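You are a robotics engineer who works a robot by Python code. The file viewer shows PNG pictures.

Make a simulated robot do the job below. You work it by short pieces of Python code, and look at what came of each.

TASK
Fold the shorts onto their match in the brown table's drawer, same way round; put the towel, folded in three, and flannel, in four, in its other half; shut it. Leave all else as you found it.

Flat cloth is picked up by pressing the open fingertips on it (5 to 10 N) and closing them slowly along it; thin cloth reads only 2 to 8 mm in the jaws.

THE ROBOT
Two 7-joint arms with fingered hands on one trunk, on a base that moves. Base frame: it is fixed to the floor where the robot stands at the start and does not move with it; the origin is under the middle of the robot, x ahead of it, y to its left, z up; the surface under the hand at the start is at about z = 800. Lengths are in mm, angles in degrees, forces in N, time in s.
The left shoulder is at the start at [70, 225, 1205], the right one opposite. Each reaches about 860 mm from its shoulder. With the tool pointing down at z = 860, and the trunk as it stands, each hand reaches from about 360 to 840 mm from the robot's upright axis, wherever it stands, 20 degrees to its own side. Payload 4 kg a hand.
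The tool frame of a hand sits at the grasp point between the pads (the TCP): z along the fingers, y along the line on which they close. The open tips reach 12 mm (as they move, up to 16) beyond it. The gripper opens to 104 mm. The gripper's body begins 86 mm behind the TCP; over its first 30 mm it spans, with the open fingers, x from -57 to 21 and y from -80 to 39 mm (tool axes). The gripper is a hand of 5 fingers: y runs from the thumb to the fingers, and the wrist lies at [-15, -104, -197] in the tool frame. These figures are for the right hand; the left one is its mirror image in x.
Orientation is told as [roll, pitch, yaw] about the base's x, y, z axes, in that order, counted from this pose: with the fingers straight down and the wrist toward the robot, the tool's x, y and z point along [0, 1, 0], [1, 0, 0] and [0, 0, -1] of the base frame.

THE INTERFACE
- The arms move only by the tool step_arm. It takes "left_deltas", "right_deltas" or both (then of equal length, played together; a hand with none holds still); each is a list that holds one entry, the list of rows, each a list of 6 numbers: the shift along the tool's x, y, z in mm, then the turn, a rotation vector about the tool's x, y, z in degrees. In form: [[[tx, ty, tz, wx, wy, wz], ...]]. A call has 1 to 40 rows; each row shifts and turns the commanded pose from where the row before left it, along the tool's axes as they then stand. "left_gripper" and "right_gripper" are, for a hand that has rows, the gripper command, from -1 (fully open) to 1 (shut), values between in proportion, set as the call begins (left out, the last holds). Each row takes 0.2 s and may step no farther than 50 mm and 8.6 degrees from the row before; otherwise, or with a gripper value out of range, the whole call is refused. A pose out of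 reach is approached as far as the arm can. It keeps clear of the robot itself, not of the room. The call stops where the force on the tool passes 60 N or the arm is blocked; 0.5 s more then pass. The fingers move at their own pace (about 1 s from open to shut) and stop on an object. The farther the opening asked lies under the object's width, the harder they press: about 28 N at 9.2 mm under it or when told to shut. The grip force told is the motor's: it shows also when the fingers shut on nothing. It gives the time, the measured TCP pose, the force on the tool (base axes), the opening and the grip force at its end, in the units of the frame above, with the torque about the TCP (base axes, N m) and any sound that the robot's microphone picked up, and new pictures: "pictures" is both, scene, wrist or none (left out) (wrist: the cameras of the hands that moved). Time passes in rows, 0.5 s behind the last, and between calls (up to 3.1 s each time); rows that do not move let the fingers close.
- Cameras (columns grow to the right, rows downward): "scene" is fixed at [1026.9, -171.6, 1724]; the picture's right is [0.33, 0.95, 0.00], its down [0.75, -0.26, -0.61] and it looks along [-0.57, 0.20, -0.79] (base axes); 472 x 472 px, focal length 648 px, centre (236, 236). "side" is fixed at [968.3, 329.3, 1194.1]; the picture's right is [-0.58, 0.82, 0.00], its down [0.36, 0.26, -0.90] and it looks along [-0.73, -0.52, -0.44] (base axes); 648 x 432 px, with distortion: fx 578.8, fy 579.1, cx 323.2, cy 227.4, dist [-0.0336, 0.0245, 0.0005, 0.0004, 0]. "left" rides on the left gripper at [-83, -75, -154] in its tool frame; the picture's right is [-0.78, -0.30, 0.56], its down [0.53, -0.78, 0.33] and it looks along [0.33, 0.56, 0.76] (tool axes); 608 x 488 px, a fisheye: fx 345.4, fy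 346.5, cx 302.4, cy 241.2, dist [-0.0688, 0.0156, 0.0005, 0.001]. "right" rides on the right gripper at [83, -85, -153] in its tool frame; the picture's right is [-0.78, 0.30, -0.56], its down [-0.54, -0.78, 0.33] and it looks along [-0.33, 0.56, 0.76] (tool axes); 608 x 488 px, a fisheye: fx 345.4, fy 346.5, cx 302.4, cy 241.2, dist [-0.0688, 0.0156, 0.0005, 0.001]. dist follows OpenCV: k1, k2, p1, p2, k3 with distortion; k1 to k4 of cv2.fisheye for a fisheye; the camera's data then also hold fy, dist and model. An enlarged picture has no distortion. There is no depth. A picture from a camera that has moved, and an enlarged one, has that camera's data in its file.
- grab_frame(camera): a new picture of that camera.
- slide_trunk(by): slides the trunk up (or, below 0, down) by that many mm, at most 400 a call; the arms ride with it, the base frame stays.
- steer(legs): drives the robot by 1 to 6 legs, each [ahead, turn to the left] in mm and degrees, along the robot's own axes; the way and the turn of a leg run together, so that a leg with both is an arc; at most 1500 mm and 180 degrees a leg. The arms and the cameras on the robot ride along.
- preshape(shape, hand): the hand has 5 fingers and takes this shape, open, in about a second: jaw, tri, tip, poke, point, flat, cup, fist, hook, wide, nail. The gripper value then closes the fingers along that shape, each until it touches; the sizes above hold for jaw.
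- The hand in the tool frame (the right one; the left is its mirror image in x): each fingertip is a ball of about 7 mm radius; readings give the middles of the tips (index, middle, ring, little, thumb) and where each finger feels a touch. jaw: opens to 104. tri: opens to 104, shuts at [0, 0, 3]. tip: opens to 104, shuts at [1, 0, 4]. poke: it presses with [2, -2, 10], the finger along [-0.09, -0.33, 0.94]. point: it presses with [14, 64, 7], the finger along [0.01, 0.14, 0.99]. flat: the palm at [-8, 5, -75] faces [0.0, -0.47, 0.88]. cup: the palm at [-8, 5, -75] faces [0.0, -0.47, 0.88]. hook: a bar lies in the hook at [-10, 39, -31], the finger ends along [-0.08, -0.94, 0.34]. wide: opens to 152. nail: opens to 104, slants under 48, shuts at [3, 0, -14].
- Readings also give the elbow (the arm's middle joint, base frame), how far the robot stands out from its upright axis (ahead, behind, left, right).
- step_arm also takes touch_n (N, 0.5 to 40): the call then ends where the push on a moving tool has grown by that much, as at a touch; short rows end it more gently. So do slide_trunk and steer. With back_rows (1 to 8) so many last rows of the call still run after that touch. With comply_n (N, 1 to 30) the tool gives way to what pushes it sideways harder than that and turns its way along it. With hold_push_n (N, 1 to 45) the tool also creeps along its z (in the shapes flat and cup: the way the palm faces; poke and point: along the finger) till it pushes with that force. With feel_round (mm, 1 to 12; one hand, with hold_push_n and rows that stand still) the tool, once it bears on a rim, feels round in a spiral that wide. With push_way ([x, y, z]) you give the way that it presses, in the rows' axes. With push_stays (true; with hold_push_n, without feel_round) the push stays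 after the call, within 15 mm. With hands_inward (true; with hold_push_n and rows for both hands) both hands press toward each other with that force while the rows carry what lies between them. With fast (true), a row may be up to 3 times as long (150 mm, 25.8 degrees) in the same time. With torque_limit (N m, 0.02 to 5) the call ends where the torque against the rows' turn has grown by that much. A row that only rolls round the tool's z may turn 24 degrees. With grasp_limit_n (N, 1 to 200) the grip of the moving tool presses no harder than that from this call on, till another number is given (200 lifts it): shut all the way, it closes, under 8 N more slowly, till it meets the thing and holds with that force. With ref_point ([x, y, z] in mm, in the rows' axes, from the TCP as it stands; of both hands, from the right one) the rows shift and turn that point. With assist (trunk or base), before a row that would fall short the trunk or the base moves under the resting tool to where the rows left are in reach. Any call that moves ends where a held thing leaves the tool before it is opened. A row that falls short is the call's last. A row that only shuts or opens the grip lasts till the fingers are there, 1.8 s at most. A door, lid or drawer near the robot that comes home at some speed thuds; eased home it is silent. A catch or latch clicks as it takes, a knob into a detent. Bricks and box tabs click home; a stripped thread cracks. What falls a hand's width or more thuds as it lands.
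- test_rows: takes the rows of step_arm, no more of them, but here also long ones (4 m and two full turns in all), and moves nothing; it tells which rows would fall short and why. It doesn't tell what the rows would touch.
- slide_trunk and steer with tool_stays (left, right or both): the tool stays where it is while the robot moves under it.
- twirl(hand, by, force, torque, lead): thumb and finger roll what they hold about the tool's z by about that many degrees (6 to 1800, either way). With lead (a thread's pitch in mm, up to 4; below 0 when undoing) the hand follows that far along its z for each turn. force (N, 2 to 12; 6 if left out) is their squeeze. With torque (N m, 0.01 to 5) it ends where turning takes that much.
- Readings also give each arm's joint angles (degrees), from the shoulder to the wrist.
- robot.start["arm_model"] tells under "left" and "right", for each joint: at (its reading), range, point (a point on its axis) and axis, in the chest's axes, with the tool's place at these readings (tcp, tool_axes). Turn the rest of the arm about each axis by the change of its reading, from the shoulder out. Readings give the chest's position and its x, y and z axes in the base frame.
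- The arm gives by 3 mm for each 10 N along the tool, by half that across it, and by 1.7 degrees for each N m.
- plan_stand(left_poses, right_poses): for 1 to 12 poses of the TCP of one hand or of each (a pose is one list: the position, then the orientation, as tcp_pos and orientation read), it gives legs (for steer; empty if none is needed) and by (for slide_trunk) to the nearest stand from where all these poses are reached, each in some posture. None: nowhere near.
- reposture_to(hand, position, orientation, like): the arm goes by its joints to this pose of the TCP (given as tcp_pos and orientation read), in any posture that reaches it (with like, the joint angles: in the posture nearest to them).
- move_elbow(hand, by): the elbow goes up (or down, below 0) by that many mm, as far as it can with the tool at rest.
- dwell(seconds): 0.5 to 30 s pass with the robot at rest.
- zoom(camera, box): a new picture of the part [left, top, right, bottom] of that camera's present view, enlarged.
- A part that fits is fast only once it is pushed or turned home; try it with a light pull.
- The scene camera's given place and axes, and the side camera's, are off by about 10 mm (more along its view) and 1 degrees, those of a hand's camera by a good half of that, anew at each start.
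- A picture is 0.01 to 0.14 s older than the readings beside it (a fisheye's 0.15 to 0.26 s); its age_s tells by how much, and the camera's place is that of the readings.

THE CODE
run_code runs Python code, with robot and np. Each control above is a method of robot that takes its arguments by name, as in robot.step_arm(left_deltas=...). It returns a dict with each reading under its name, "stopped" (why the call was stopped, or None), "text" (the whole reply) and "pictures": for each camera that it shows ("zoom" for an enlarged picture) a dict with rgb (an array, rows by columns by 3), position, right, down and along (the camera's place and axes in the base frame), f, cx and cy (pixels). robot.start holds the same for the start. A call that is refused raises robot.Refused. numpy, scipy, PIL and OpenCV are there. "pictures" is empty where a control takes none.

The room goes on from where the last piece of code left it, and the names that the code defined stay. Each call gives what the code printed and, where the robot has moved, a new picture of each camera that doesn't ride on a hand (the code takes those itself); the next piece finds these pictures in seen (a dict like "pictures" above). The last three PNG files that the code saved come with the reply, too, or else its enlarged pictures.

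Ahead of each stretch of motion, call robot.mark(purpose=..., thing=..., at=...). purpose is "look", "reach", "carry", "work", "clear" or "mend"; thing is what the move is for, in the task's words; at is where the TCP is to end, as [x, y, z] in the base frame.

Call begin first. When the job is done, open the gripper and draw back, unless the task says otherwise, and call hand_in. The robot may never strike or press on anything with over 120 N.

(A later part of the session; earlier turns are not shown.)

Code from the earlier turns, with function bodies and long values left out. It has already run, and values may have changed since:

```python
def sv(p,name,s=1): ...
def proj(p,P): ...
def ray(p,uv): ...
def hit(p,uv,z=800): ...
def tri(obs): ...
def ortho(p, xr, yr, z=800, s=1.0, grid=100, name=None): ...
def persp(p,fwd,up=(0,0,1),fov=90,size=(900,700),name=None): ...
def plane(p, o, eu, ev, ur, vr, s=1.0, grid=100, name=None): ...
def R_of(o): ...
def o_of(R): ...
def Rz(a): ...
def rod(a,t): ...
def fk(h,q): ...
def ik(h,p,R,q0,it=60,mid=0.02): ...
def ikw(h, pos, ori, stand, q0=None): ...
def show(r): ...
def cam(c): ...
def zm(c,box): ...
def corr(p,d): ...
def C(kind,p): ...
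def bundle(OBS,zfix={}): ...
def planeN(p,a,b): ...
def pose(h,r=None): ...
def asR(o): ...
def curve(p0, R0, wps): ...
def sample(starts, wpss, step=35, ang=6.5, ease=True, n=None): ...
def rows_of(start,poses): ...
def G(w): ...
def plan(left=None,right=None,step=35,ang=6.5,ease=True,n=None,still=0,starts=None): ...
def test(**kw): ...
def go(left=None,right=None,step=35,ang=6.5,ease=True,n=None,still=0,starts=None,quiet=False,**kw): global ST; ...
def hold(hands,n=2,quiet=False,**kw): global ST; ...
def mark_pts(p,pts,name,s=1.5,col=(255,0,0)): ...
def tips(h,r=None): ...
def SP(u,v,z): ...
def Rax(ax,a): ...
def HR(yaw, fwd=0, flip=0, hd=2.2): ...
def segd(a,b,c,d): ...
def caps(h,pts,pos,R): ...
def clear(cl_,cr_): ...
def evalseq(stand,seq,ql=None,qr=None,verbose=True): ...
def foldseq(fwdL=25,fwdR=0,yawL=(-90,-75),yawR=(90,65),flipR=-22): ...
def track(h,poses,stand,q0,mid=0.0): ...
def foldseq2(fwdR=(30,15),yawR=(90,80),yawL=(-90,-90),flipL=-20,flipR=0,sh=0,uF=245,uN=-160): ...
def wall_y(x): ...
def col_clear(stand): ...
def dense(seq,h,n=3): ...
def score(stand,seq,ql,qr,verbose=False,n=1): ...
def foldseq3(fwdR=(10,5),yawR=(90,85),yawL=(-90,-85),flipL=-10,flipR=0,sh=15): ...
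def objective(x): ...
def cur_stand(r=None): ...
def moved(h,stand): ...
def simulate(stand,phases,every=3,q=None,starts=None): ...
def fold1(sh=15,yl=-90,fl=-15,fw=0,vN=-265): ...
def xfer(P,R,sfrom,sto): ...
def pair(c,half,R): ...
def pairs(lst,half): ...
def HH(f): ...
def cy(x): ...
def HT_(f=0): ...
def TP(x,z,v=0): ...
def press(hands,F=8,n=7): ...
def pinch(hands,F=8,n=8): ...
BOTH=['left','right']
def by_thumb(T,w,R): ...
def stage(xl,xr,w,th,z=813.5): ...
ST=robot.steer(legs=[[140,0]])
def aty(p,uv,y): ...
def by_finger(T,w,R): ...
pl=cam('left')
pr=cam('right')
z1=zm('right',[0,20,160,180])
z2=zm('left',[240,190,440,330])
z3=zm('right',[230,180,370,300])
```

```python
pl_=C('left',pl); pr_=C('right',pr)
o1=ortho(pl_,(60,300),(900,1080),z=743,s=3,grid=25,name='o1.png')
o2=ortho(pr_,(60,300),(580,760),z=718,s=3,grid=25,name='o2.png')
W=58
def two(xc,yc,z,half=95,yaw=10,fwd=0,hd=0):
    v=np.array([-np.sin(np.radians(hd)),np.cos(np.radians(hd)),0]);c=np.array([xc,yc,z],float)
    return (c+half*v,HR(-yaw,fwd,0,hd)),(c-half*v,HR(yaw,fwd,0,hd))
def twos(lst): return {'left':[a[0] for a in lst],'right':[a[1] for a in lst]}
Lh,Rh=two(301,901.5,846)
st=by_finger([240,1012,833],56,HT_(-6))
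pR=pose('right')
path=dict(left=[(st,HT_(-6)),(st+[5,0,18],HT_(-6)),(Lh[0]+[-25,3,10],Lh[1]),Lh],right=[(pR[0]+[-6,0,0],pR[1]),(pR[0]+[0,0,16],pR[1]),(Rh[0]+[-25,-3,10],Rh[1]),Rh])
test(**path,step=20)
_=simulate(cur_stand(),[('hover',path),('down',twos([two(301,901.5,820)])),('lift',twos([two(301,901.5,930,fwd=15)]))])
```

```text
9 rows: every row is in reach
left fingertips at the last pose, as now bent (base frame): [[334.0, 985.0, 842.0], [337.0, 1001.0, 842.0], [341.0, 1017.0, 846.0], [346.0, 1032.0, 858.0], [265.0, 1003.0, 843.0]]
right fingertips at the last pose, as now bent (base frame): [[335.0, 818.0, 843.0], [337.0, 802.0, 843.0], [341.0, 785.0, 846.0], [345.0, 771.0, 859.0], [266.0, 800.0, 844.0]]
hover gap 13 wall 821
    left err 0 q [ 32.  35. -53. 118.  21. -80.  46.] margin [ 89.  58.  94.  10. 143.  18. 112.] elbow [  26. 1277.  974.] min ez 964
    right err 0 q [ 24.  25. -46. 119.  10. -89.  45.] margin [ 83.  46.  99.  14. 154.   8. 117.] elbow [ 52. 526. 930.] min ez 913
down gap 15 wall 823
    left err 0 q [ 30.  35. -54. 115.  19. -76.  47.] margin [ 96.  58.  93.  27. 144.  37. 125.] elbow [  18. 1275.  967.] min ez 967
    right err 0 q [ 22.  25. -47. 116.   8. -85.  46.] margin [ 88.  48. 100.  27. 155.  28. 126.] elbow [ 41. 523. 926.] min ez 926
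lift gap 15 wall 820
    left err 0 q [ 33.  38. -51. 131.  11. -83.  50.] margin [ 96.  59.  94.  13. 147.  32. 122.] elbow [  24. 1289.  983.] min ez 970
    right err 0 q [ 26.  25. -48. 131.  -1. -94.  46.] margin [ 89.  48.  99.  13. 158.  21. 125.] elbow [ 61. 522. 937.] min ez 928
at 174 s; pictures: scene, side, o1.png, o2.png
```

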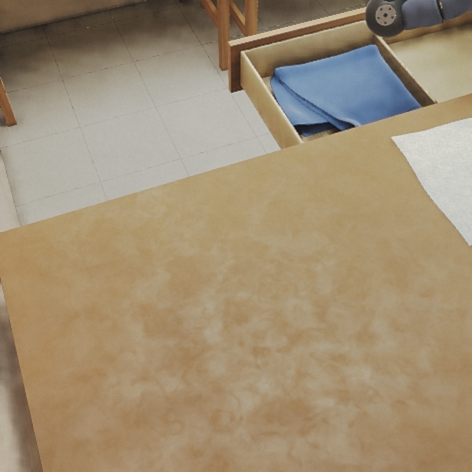

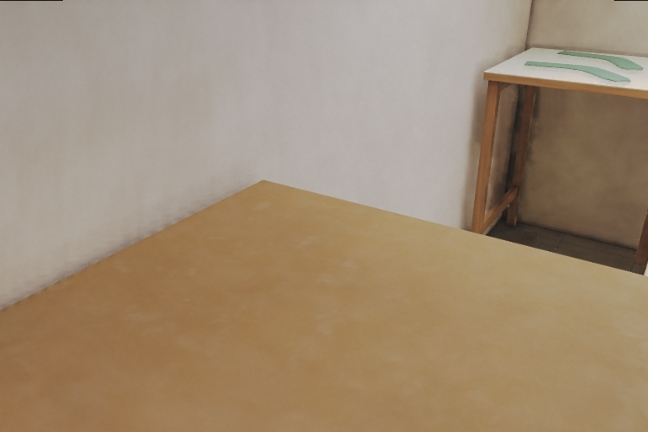

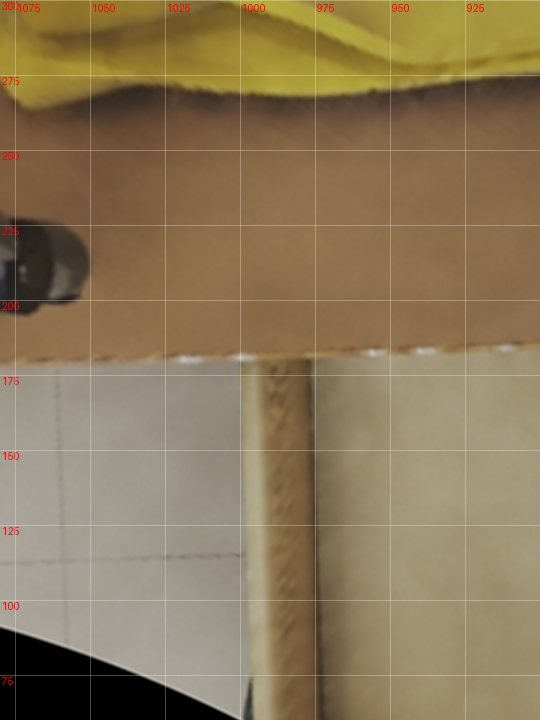

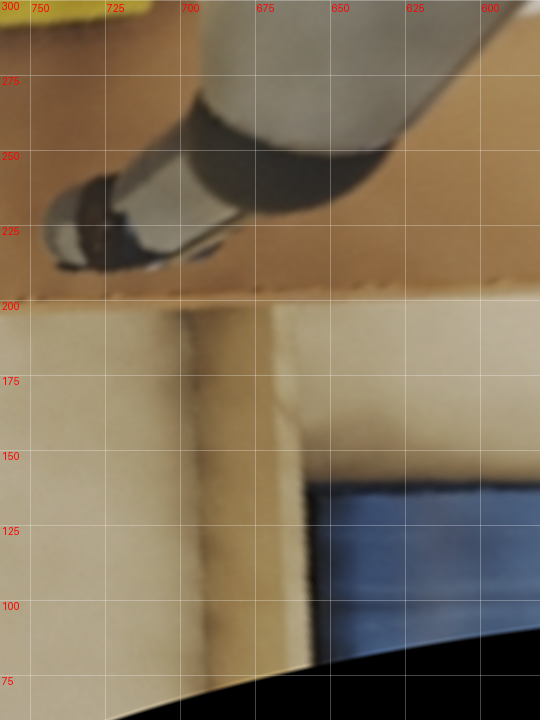

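```python
robot.mark(purpose='work',thing='towel',at=[float(v) for v in st.round()])
go(left=[(st,HT_(-6))],right=[(pR[0]+[-12,0,-1],pR[1])],step=9,quiet=True)
pR=pose('right')
robot.mark(purpose='reach',thing='towel',at=[float(v) for v in Lh[0].round()])
Lh,Rh=two(301,901.5,850)
go(left=[(st+[0,0,20],HT_(-6)),(Lh[0]+[-25,3,10],Lh[1]),Lh],right=[(pR[0]+[0,0,20],pR[1]),(Rh[0]+[-25,-3,10],Rh[1]),Rh],step=22,left_gripper=G(58),right_gripper=G(58))
pl=cam('left'); pr=cam('right')
sv(pl,'l.png',2); sv(pr,'r.png',2)
```

```text
stopped: None t 177.1 base [-175.6, 859.8, 3.4] chest [-177.1, 861.6, 1203.9]
left [301.3, 996.9, 849.9] [0.2, 0.5, -9.7] F [-0.3, 0.0, 0.8] w 56.9 ff 0.0 q [32.5, 35.1, -52.3, 118.2, 21.8, -81.0, 46.5] el [30.0, 1276.0, 975.0]
right [301.2, 807.1, 850.9] [0.0, -0.2, 9.9] F [1.9, 1.8, 0.9] w 56.9 ff 0.1 q [24.8, 24.3, -46.1, 119.1, 9.8, -89.9, 45.6] el [54.0, 526.1, 931.0]
  > left joints allow a turn about the tool's z of: [220.0, -50.0]
  > right joints allow a turn about the tool's z of: [50.0, -230.0]
at 177 s; pictures: scene, side, l.png, r.png
```

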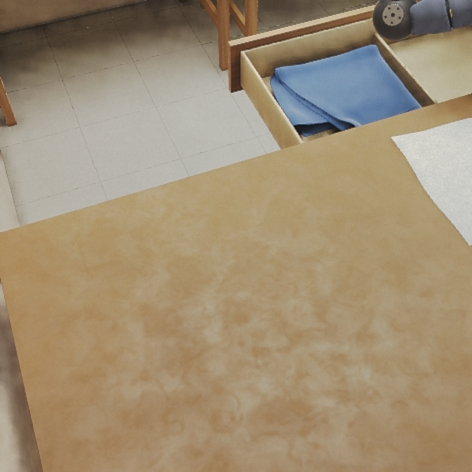

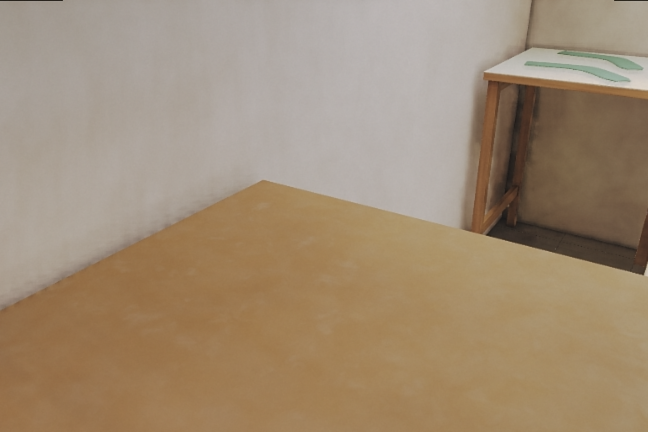

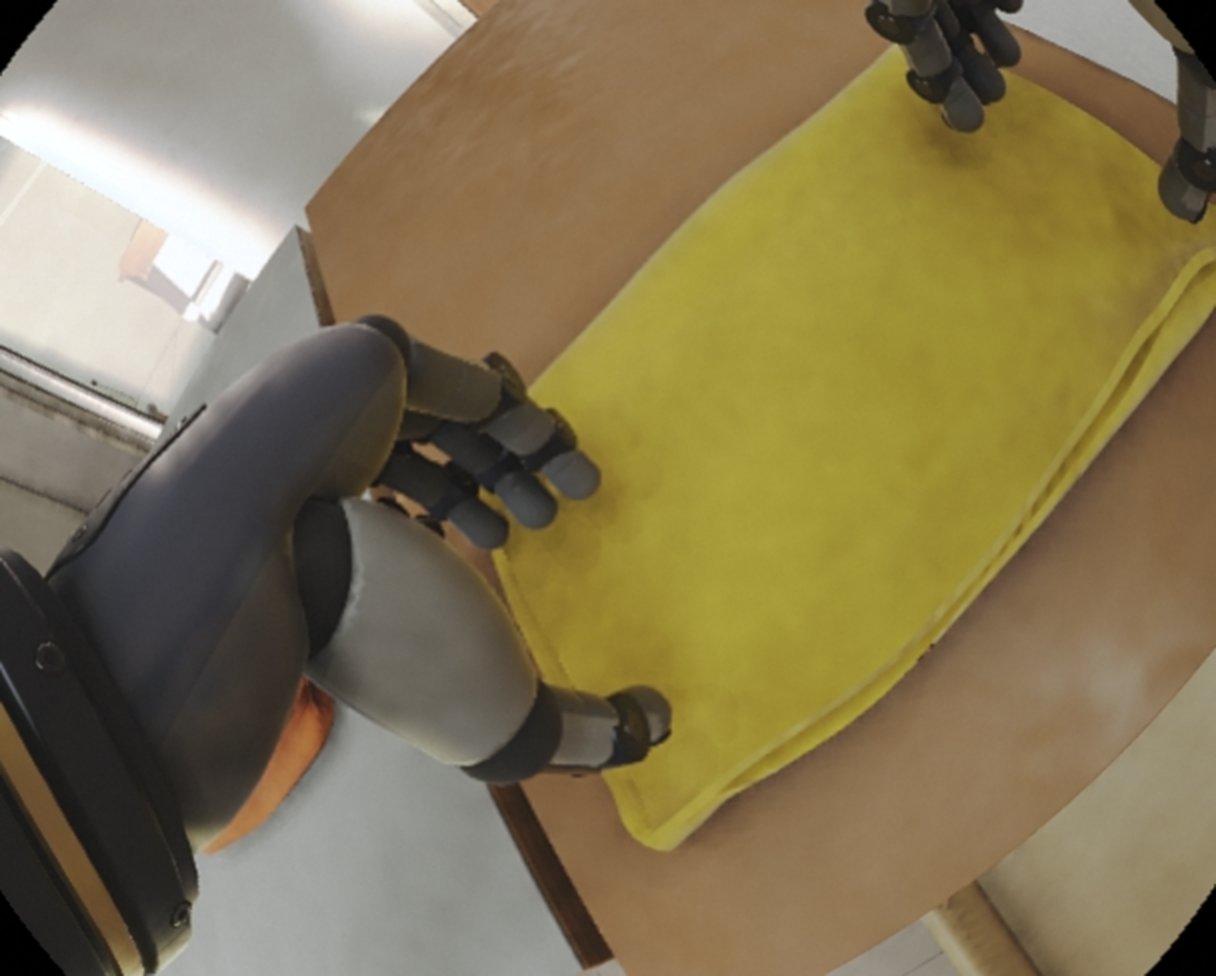

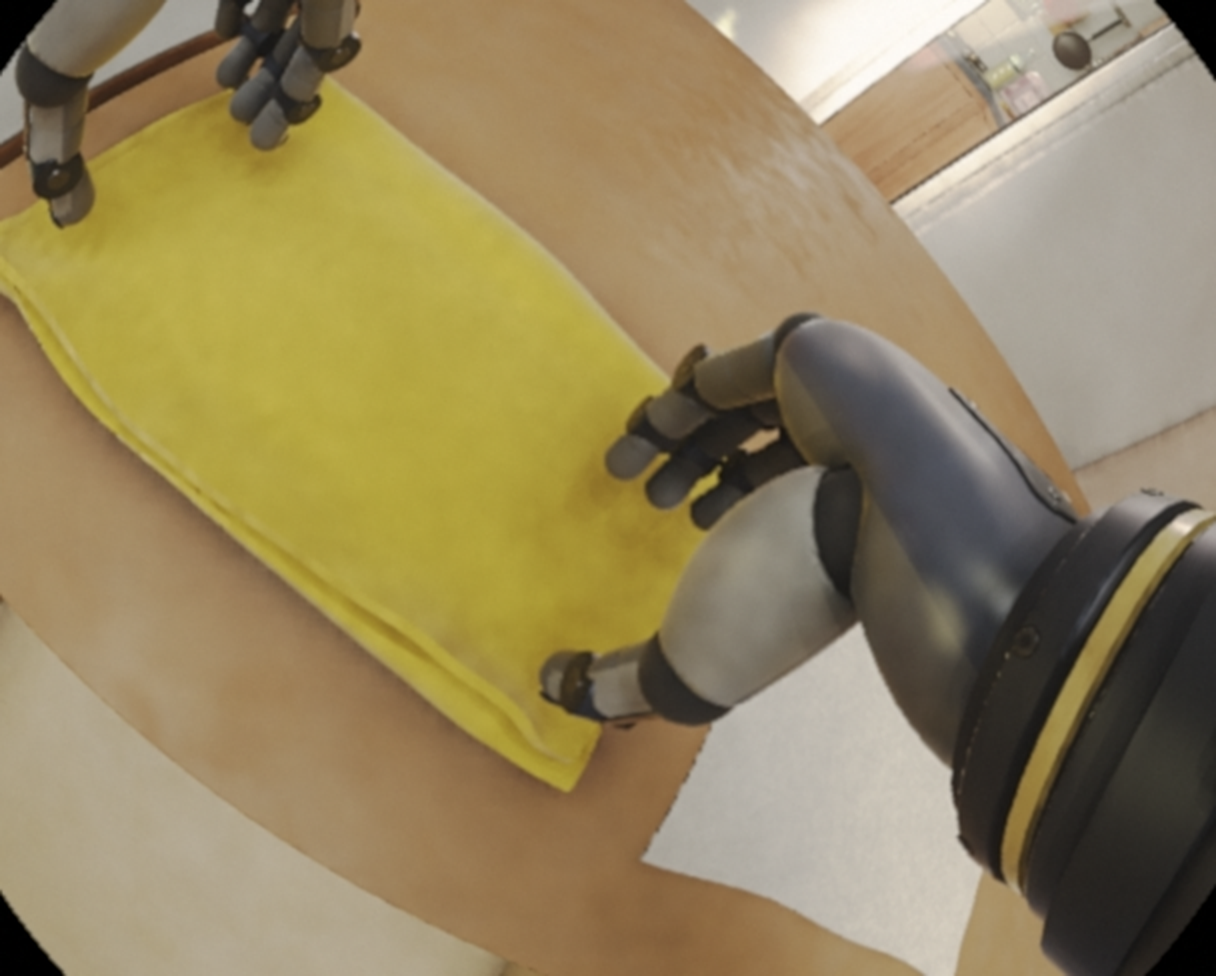

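```python
pl_=C('left',pl); pr_=C('right',pr)
a=ortho(pl_,(200,450),(740,1070),z=821,s=3,grid=25,name='o1.png')
b=ortho(pr_,(200,450),(740,1070),z=821,s=3,grid=25,name='o2.png')
print(tips('left'),tips('right'))
```

```text
[[ 336.3  985.1  845. ]
 [ 338.7 1001.6  845.5]
 [ 342.  1017.4  849.7]
 [ 347.7 1032.6  861.9]
 [ 265.2 1003.   847.7]] [[335.4 818.4 846.6]
 [338.4 802.7 846.3]
 [341.4 785.3 850.2]
 [345.8 770.2 862.9]
 [265.1 800.7 847.7]]
at 177 s; pictures: o1.png, o2.png
```

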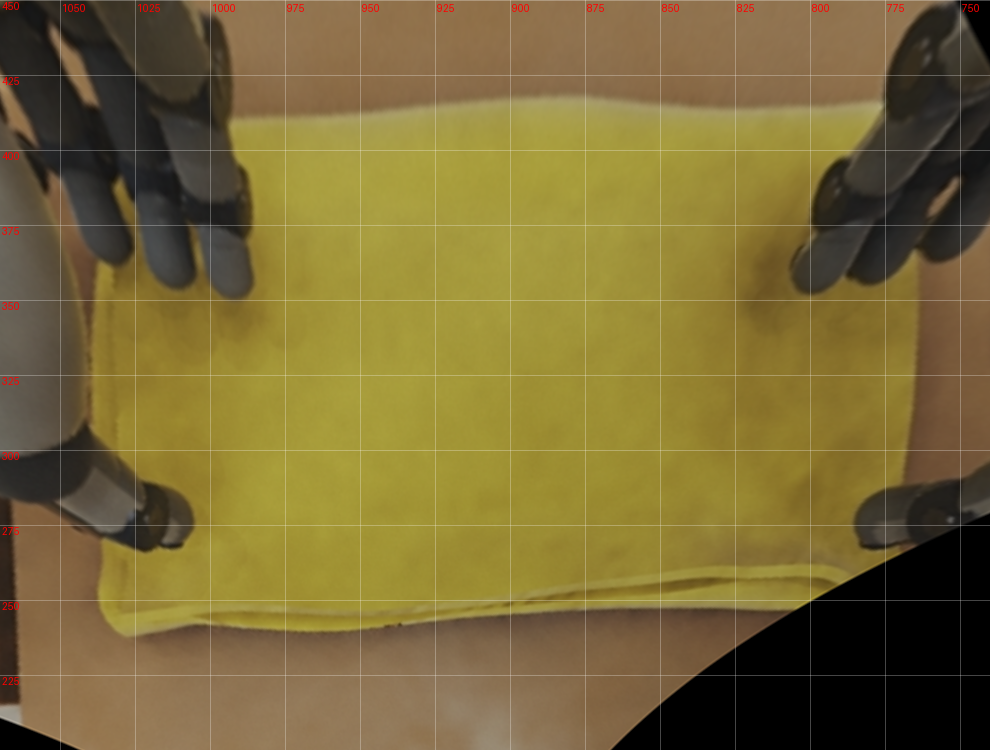

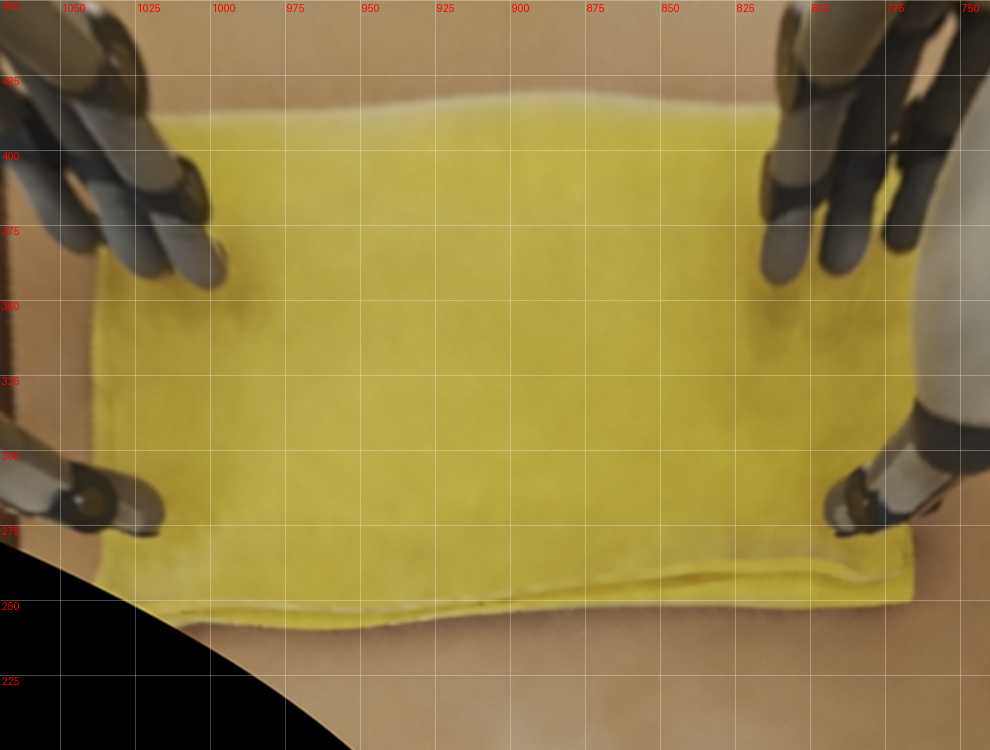

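```python
Lh,Rh=two(304.5,902,828,hd=1.3)
robot.mark(purpose='reach',thing='towel',at=[302,997,820])
go(left=[Lh],right=[Rh],step=12)
press(BOTH,F=8,n=6)
print(tips('left'),tips('right'))
pinch(BOTH,F=8,n=8)
show(ST)
pl=cam('left'); pr=cam('right')
sv(pl,'l.png',2); sv(pr,'r.png',2)
```

```text
stopped: None t 178.2 base [-175.6, 859.8, 3.4] chest [-177.0, 861.6, 1203.9]
left [302.0, 997.0, 827.4] [0.1, 0.0, -8.6] F [-0.1, -0.2, 2.3] w 56.9 ff 0.1 q [30.1, 34.8, -53.1, 116.1, 18.6, -77.9, 47.5] el [21.0, 1274.0, 968.0]
right [307.3, 806.6, 827.9] [-0.1, -0.2, 11.2] F [1.2, 0.0, 2.6] w 56.9 ff 0.0 q [23.5, 24.9, -46.6, 115.9, 9.4, -84.8, 44.5] el [47.0, 523.0, 929.1]
  > left joints allow a turn about the tool's z of: [220.0, -70.0]
  > right joints allow a turn about the tool's z of: [60.0, -230.0]
pressed [([302.4, 997.1, 820.6], [0.0, 2.4, 7.4]), ([306.9, 806.6, 819.9], [0.6, 0.1, 6.6])]
[[ 337.6  985.8  816.2]
 [ 339.8 1002.4  816.8]
 [ 342.8 1018.3  820.9]
 [ 348.  1033.6  833.2]
 [ 265.1 1003.   816.8]] [[340.8 818.7 815.7]
 [344.2 803.  815.5]
 [347.5 785.6 819.4]
 [352.2 770.7 832.1]
 [270.9 799.4 816.5]]
pinched [([302.7, 995.9, 821.0], 11.7, 0.0), ([306.3, 807.6, 820.4], 14.0, 0.0)]
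stopped: None t 183.1 base [-175.6, 859.8, 3.4] chest [-178.4, 861.5, 1203.9]
left [302.7, 995.9, 821.0] [-0.1, -0.5, -8.8] F [1.0, 0.0, 8.3] w 11.7 ff 0.0 q [29.4, 34.6, -53.4, 115.2, 17.6, -76.2, 47.5] el [18.0, 1273.0, 965.0]
right [306.3, 807.6, 820.4] [0.1, -0.5, 11.3] F [1.2, 3.3, 7.7] w 14.0 ff 0.0 q [22.7, 24.9, -46.9, 115.0, 8.7, -83.1, 44.6] el [43.0, 523.0, 928.0]
  > left_mean force: [1.03, 1.12, 7.65]
  > right_mean force: [1.24, 2.19, 7.73]
  > left joints allow a turn about the tool's z of: [220.0, -60.0]
  > right joints allow a turn about the tool's z of: [60.0, -230.0]
at 184 s; pictures: scene, side, l.png, r.png
```

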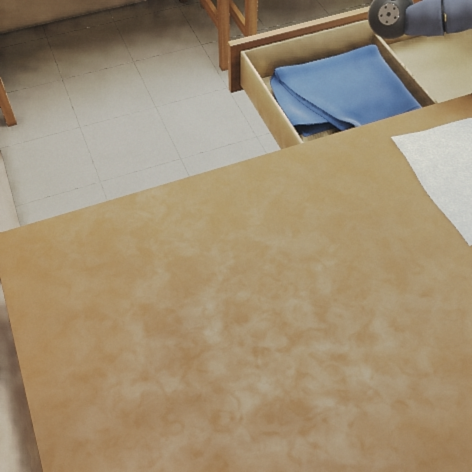

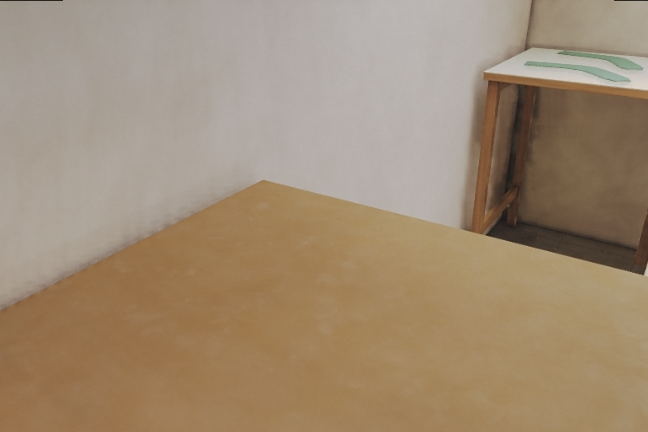

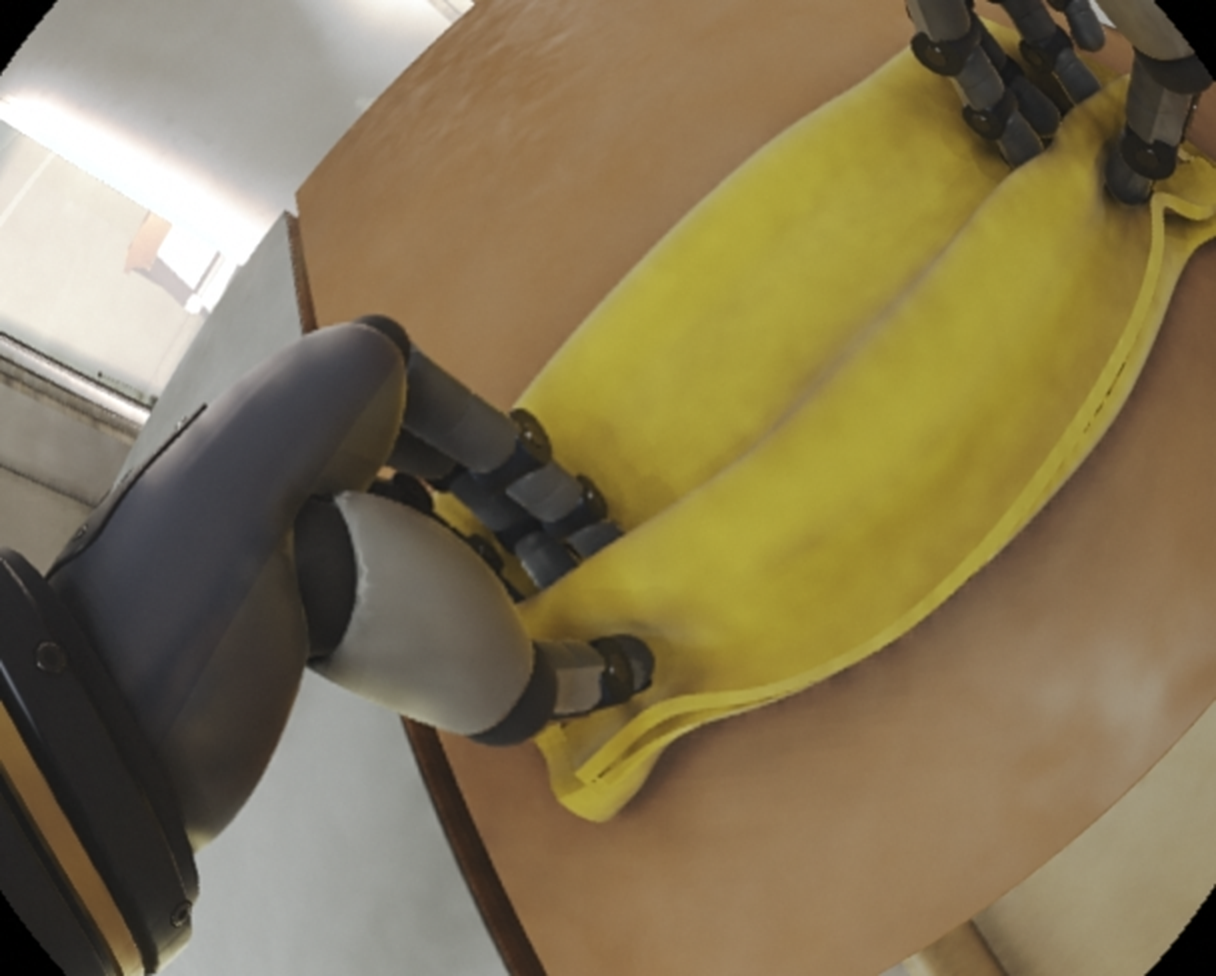

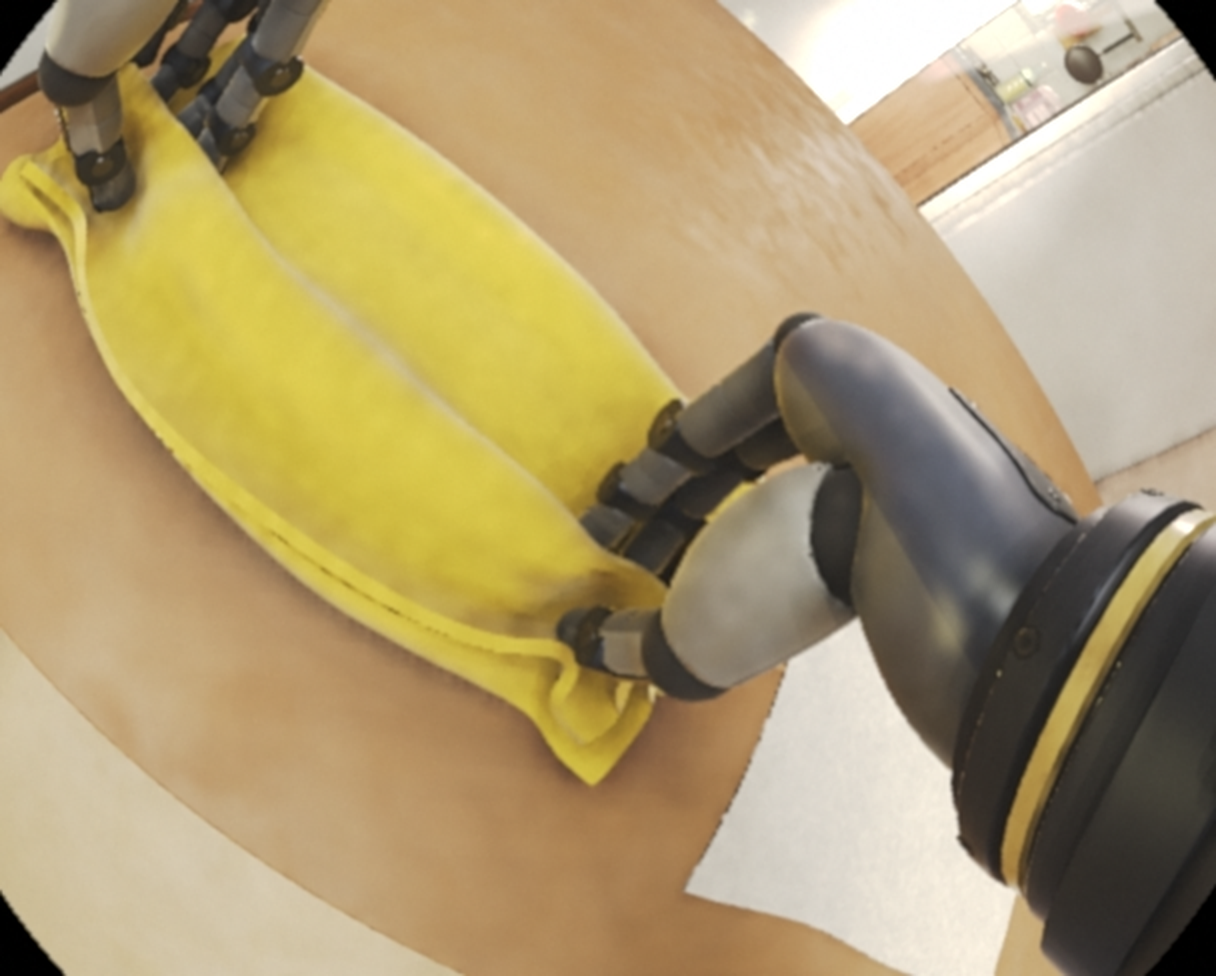

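```python
hold(BOTH,2,hold_push_n=6,grasp_limit_n=200,left_gripper=1,right_gripper=1,quiet=True)
print([(ST[h+'_width'],ST[h+'_finger_force']) for h in BOTH])
robot.mark(purpose='carry',thing='towel',at=[300,997,915])
path=twos([two(306,902,860,hd=1.5,fwd=4),two(300,902,915,hd=2.5,fwd=15)])
go(**path,step=18)
pl=cam('left'); pr=cam('right')
sv(pl,'l.png',2); sv(pr,'r.png',2)
```

```text
[(0.0, 28.0), (0.8, 28.1)]
stopped: None t 187.1 base [-175.6, 859.8, 3.4] chest [-177.0, 861.4, 1203.9]
left [296.8, 997.2, 911.8] [2.6, -14.8, -7.9] F [0.2, -3.8, -1.4] w 0.0 ff 28.4 q [29.3, 37.0, -51.4, 130.7, 6.4, -82.7, 51.2] el [14.0, 1284.0, 972.0]
right [305.5, 806.2, 911.5] [-2.7, -14.3, 13.2] F [0.4, 4.2, 0.4] w 0.0 ff 28.0 q [24.4, 26.8, -47.0, 129.2, 0.2, -87.8, 44.4] el [50.0, 513.0, 935.0]
  > left joints allow a turn about the tool's z of: [250.0, -70.0]
  > right joints allow a turn about the tool's z of: [60.0, -260.0]
at 188 s; pictures: scene, side, l.png, r.png
```

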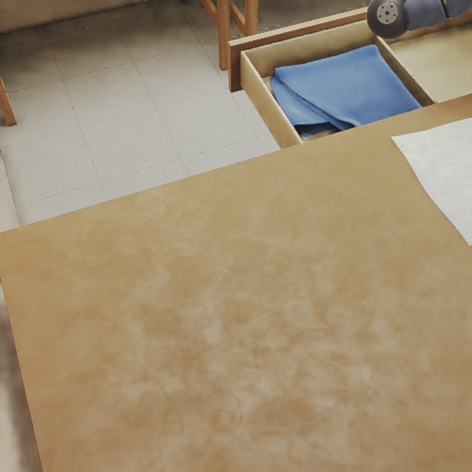

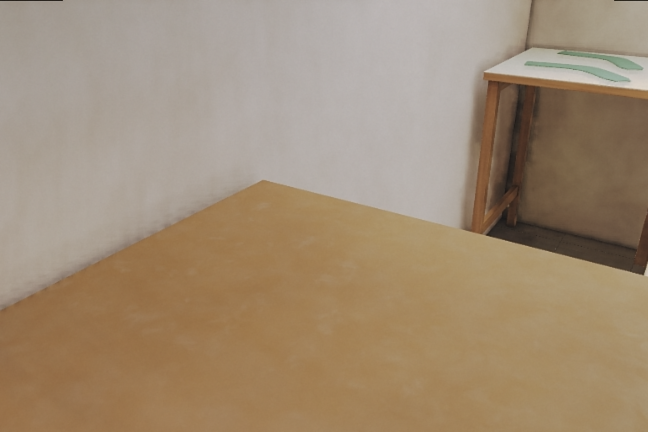

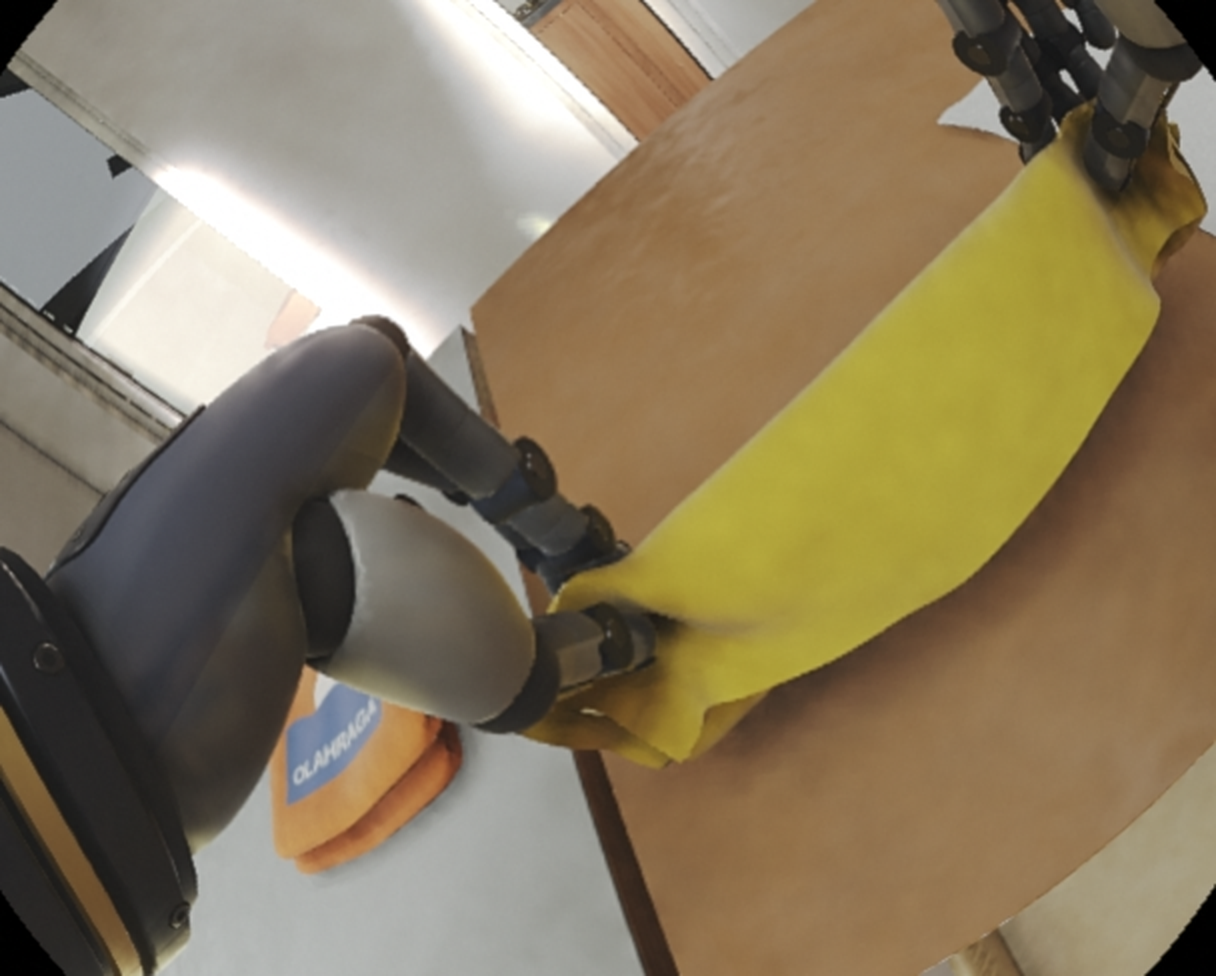

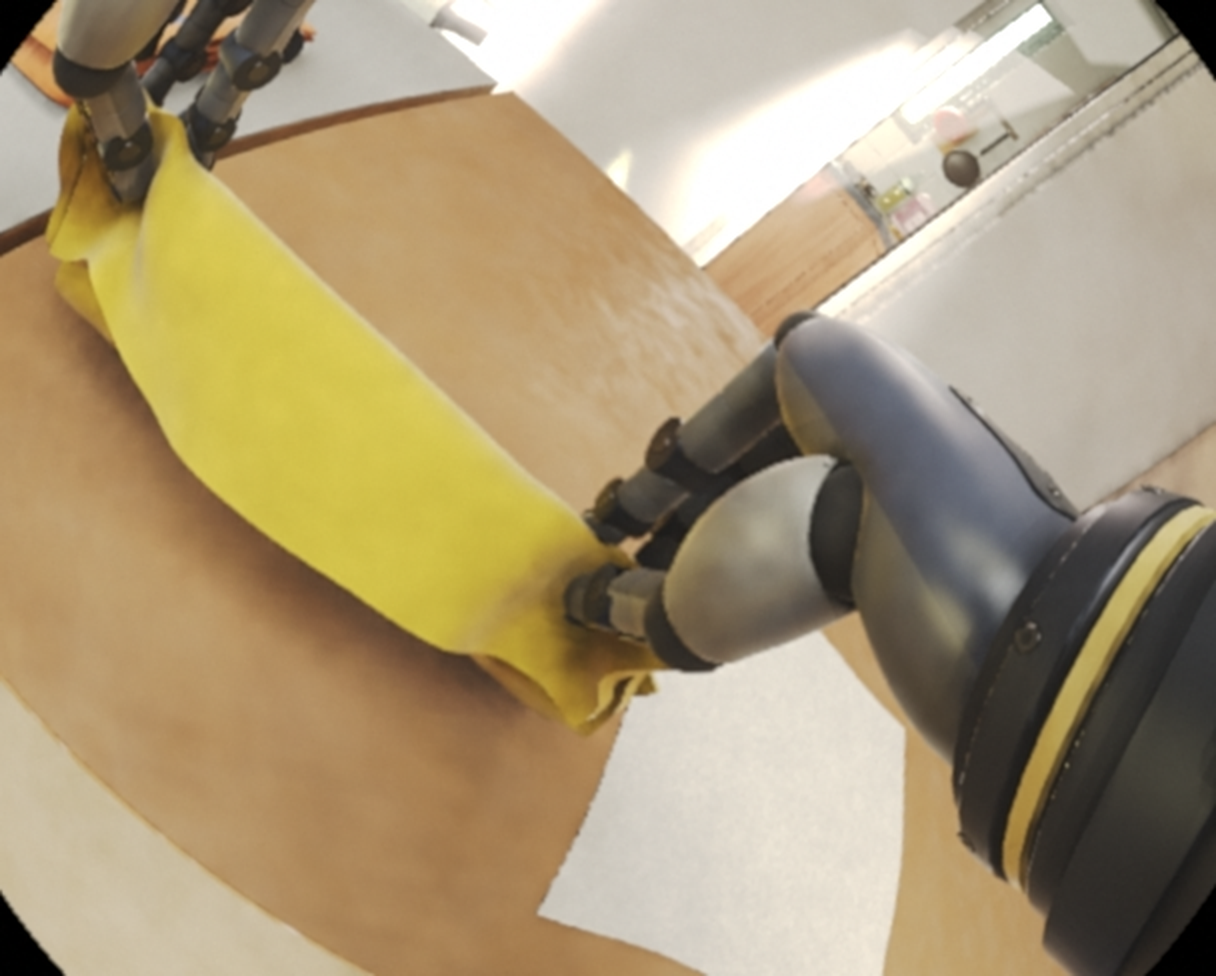

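```python
pl_=C('left',pl); pr_=C('right',pr)
SL=np.array([(770,692),(830,657),(900,617),(965,583),(1020,527),(1080,447),(1120,380),(1158,310)])/2
SR=np.array([(88,265),(125,360),(175,455),(250,527),(330,585),(400,632),(465,655)])/2
def dense(S,n=200):
    d=np.r_[0,np.cumsum(np.linalg.norm(np.diff(S,axis=0),axis=1))];t=np.linspace(0,d[-1],n);return np.c_[np.interp(t,d,S[:,0]),np.interp(t,d,S[:,1])]
print(tri([(pl_,(686/2,760/2)),(pr_,(52/2,258/2))]))
for uv in SL[::2]:
    d=ray(pl_,uv); print(uv,[hit(pl_,uv,z).round(0) for z in (880,865,850)])
print(tips('left'))
for x0,y0 in((-355,849),(-385,847),(-420,845)):
    print('=====',x0)
    stand=(x0-1.5,y0+1.6,3.4,1204)
    _=simulate(stand,[('in',twos([two(150,830,830,hd=2.5,fwd=25),two(165,831,775,hd=2.5,fwd=28)])),('lay',twos([two(100,828,735,hd=2.5,fwd=10),two(45,826,715,hd=2.5,fwd=-15),two(55,826,682,hd=2.5,fwd=0)]))])
```

```text
(array([ 269.8, 1014.2,  861.8]), [1.1125292669283937, 1.112534782944794])
[385. 346.] [array([261., 975., 880.]), array([270., 980., 865.]), array([279., 985., 850.])]
[450.  308.5] [array([256., 937., 880.]), array([264., 938., 865.]), array([272., 939., 850.])]
[510.  263.5] [array([252., 901., 880.]), array([260., 898., 865.]), array([268., 895., 850.])]
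[560. 190.] [array([262., 852., 880.]), array([270., 844., 865.]), array([279., 836., 850.])]
[[ 301.   990.   908.4]
 [ 301.5 1002.9  907.1]
 [ 300.2 1025.7  912.1]
 [ 300.2 1038.9  925.7]
 [ 282.   996.2  903.6]]
===== -355
in gap 15 wall 753
    left err 0 q [ 20.  25. -63. 103. -30. -58.  68.] margin [ 86.  48.  84.  16. 134.  34. 104.] elbow [-192. 1210.  920.] min ez 920
    right err 0 q [  7.  34. -45. 109. -27. -47.  60.] margin [ 73.  53. 101.  15. 137.  33. 112.] elbow [-214.  462.  926.] min ez 926
lay gap 15 wall 753
    left err 0 q [ 16.  26. -65. 103.  -6. -66.  60.] margin [ 82.  48.  82.  35. 137.  37. 106.] elbow [-214. 1212.  914.] min ez 914
    right err 0 q [  6.  37. -51. 109.  -1. -58.  53.] margin [ 72.  58.  96.  29. 141.  42. 113.] elbow [-222.  448.  933.] min ez 928
===== -385
in gap 15 wall 761
    left err 0 q [ 23.  23. -61.  98. -28. -55.  66.] margin [ 89.  46.  86.  17. 136.  34. 106.] elbow [-207. 1199.  923.] min ez 923
    right err 0 q [ 11.  31. -44. 104. -24. -45.  57.] margin [ 77.  53. 101.  16. 140.  33. 115.] elbow [-226.  472.  923.] min ez 923
lay gap 15 wall 762
    left err 0 q [ 19.  24. -63.  99.  -2. -64.  58.] margin [ 85.  46.  84.  40. 140.  38. 107.] elbow [-226. 1203.  916.] min ez 916
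    right err 0 q [ 10.  35. -50. 105.   2. -57.  50.] margin [ 76.  55.  97.  34. 141.  43. 116.] elbow [-234.  457.  930.] min ez 925
===== -420
in gap 15 wall 771
    left err 0 q [ 26.  21. -59.  92. -25. -51.  65.] margin [ 92.  44.  88.  18. 139.  34. 107.] elbow [-224. 1186.  926.] min ez 926
    right err 0 q [ 15.  29. -43.  98. -20. -42.  54.] margin [ 81.  52. 101.  17. 144.  33. 118.] elbow [-239.  486.  922.] min ez 922
lay gap 15 wall 774
    left err 0 q [ 23.  22. -62.  93.   1. -62.  55.] margin [ 89.  44.  85.  46. 143.  40. 109.] elbow [-241. 1192.  921.] min ez 921
    right err 0 q [ 14.  32. -49.  99.   6. -56.  46.] margin [ 80.  53.  98.  40. 139.  44. 119.] elbow [-246.  467.  929.] min ez 924
at 188 s; pictures: none, as the robot has not moved
```

```python
robot.mark(purpose='carry',thing='towel',at=[160,926,785])
ST=robot.steer(legs=[[-180,0]]); show(ST)
path=twos([two(130,845,880,hd=2.5,fwd=18),two(140,831,825,hd=2.5,fwd=25),two(163,831,788,hd=2.5,fwd=28)])
go(**path,step=25)
pl=cam('left'); pr=cam('right')
sv(pl,'l.png',2); sv(pr,'r.png',2)
```

```text
stopped: None t 189.8 base [-358.6, 852.4, 3.5] chest [-356.7, 851.1, 1203.8]
left [116.5, 987.9, 909.7] [2.6, -14.6, -7.8] F [0.4, -3.2, 0.4] w 0.0 ff 28.4 q [29.3, 37.0, -51.4, 130.6, 6.4, -82.6, 51.2] el [-170.0, 1274.0, 972.0]
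right [125.2, 796.9, 910.1] [-2.7, -14.1, 13.3] F [2.0, 1.7, -0.1] w 0.0 ff 28.0 q [24.4, 26.7, -47.0, 129.2, 0.2, -87.9, 44.4] el [-132.0, 504.0, 935.0]
stopped: None t 192.3 base [-358.6, 852.4, 3.5] chest [-360.6, 850.9, 1203.7]
left [156.4, 925.6, 789.7] [5.2, -27.6, -8.9] F [-0.9, -0.1, 1.9] w 0.0 ff 27.9 q [21.4, 25.8, -63.1, 105.5, -28.5, -59.9, 66.4] el [-191.0, 1214.0, 923.0]
right [163.7, 736.0, 791.0] [-5.2, -27.8, 13.7] F [-2.1, -0.2, 4.5] w 0.0 ff 28.2 q [6.9, 34.1, -43.8, 111.6, -24.9, -48.5, 58.1] el [-218.0, 460.0, 927.0]
  > right_touch: [-, [-13.4, 21.4, 3.0], -, -, -]
  > left joints allow a turn about the tool's z of: [100.0, -70.0]
  > right joints allow a turn about the tool's z of: [80.0, -90.0]
at 193 s; pictures: scene, side, l.png, r.png
```

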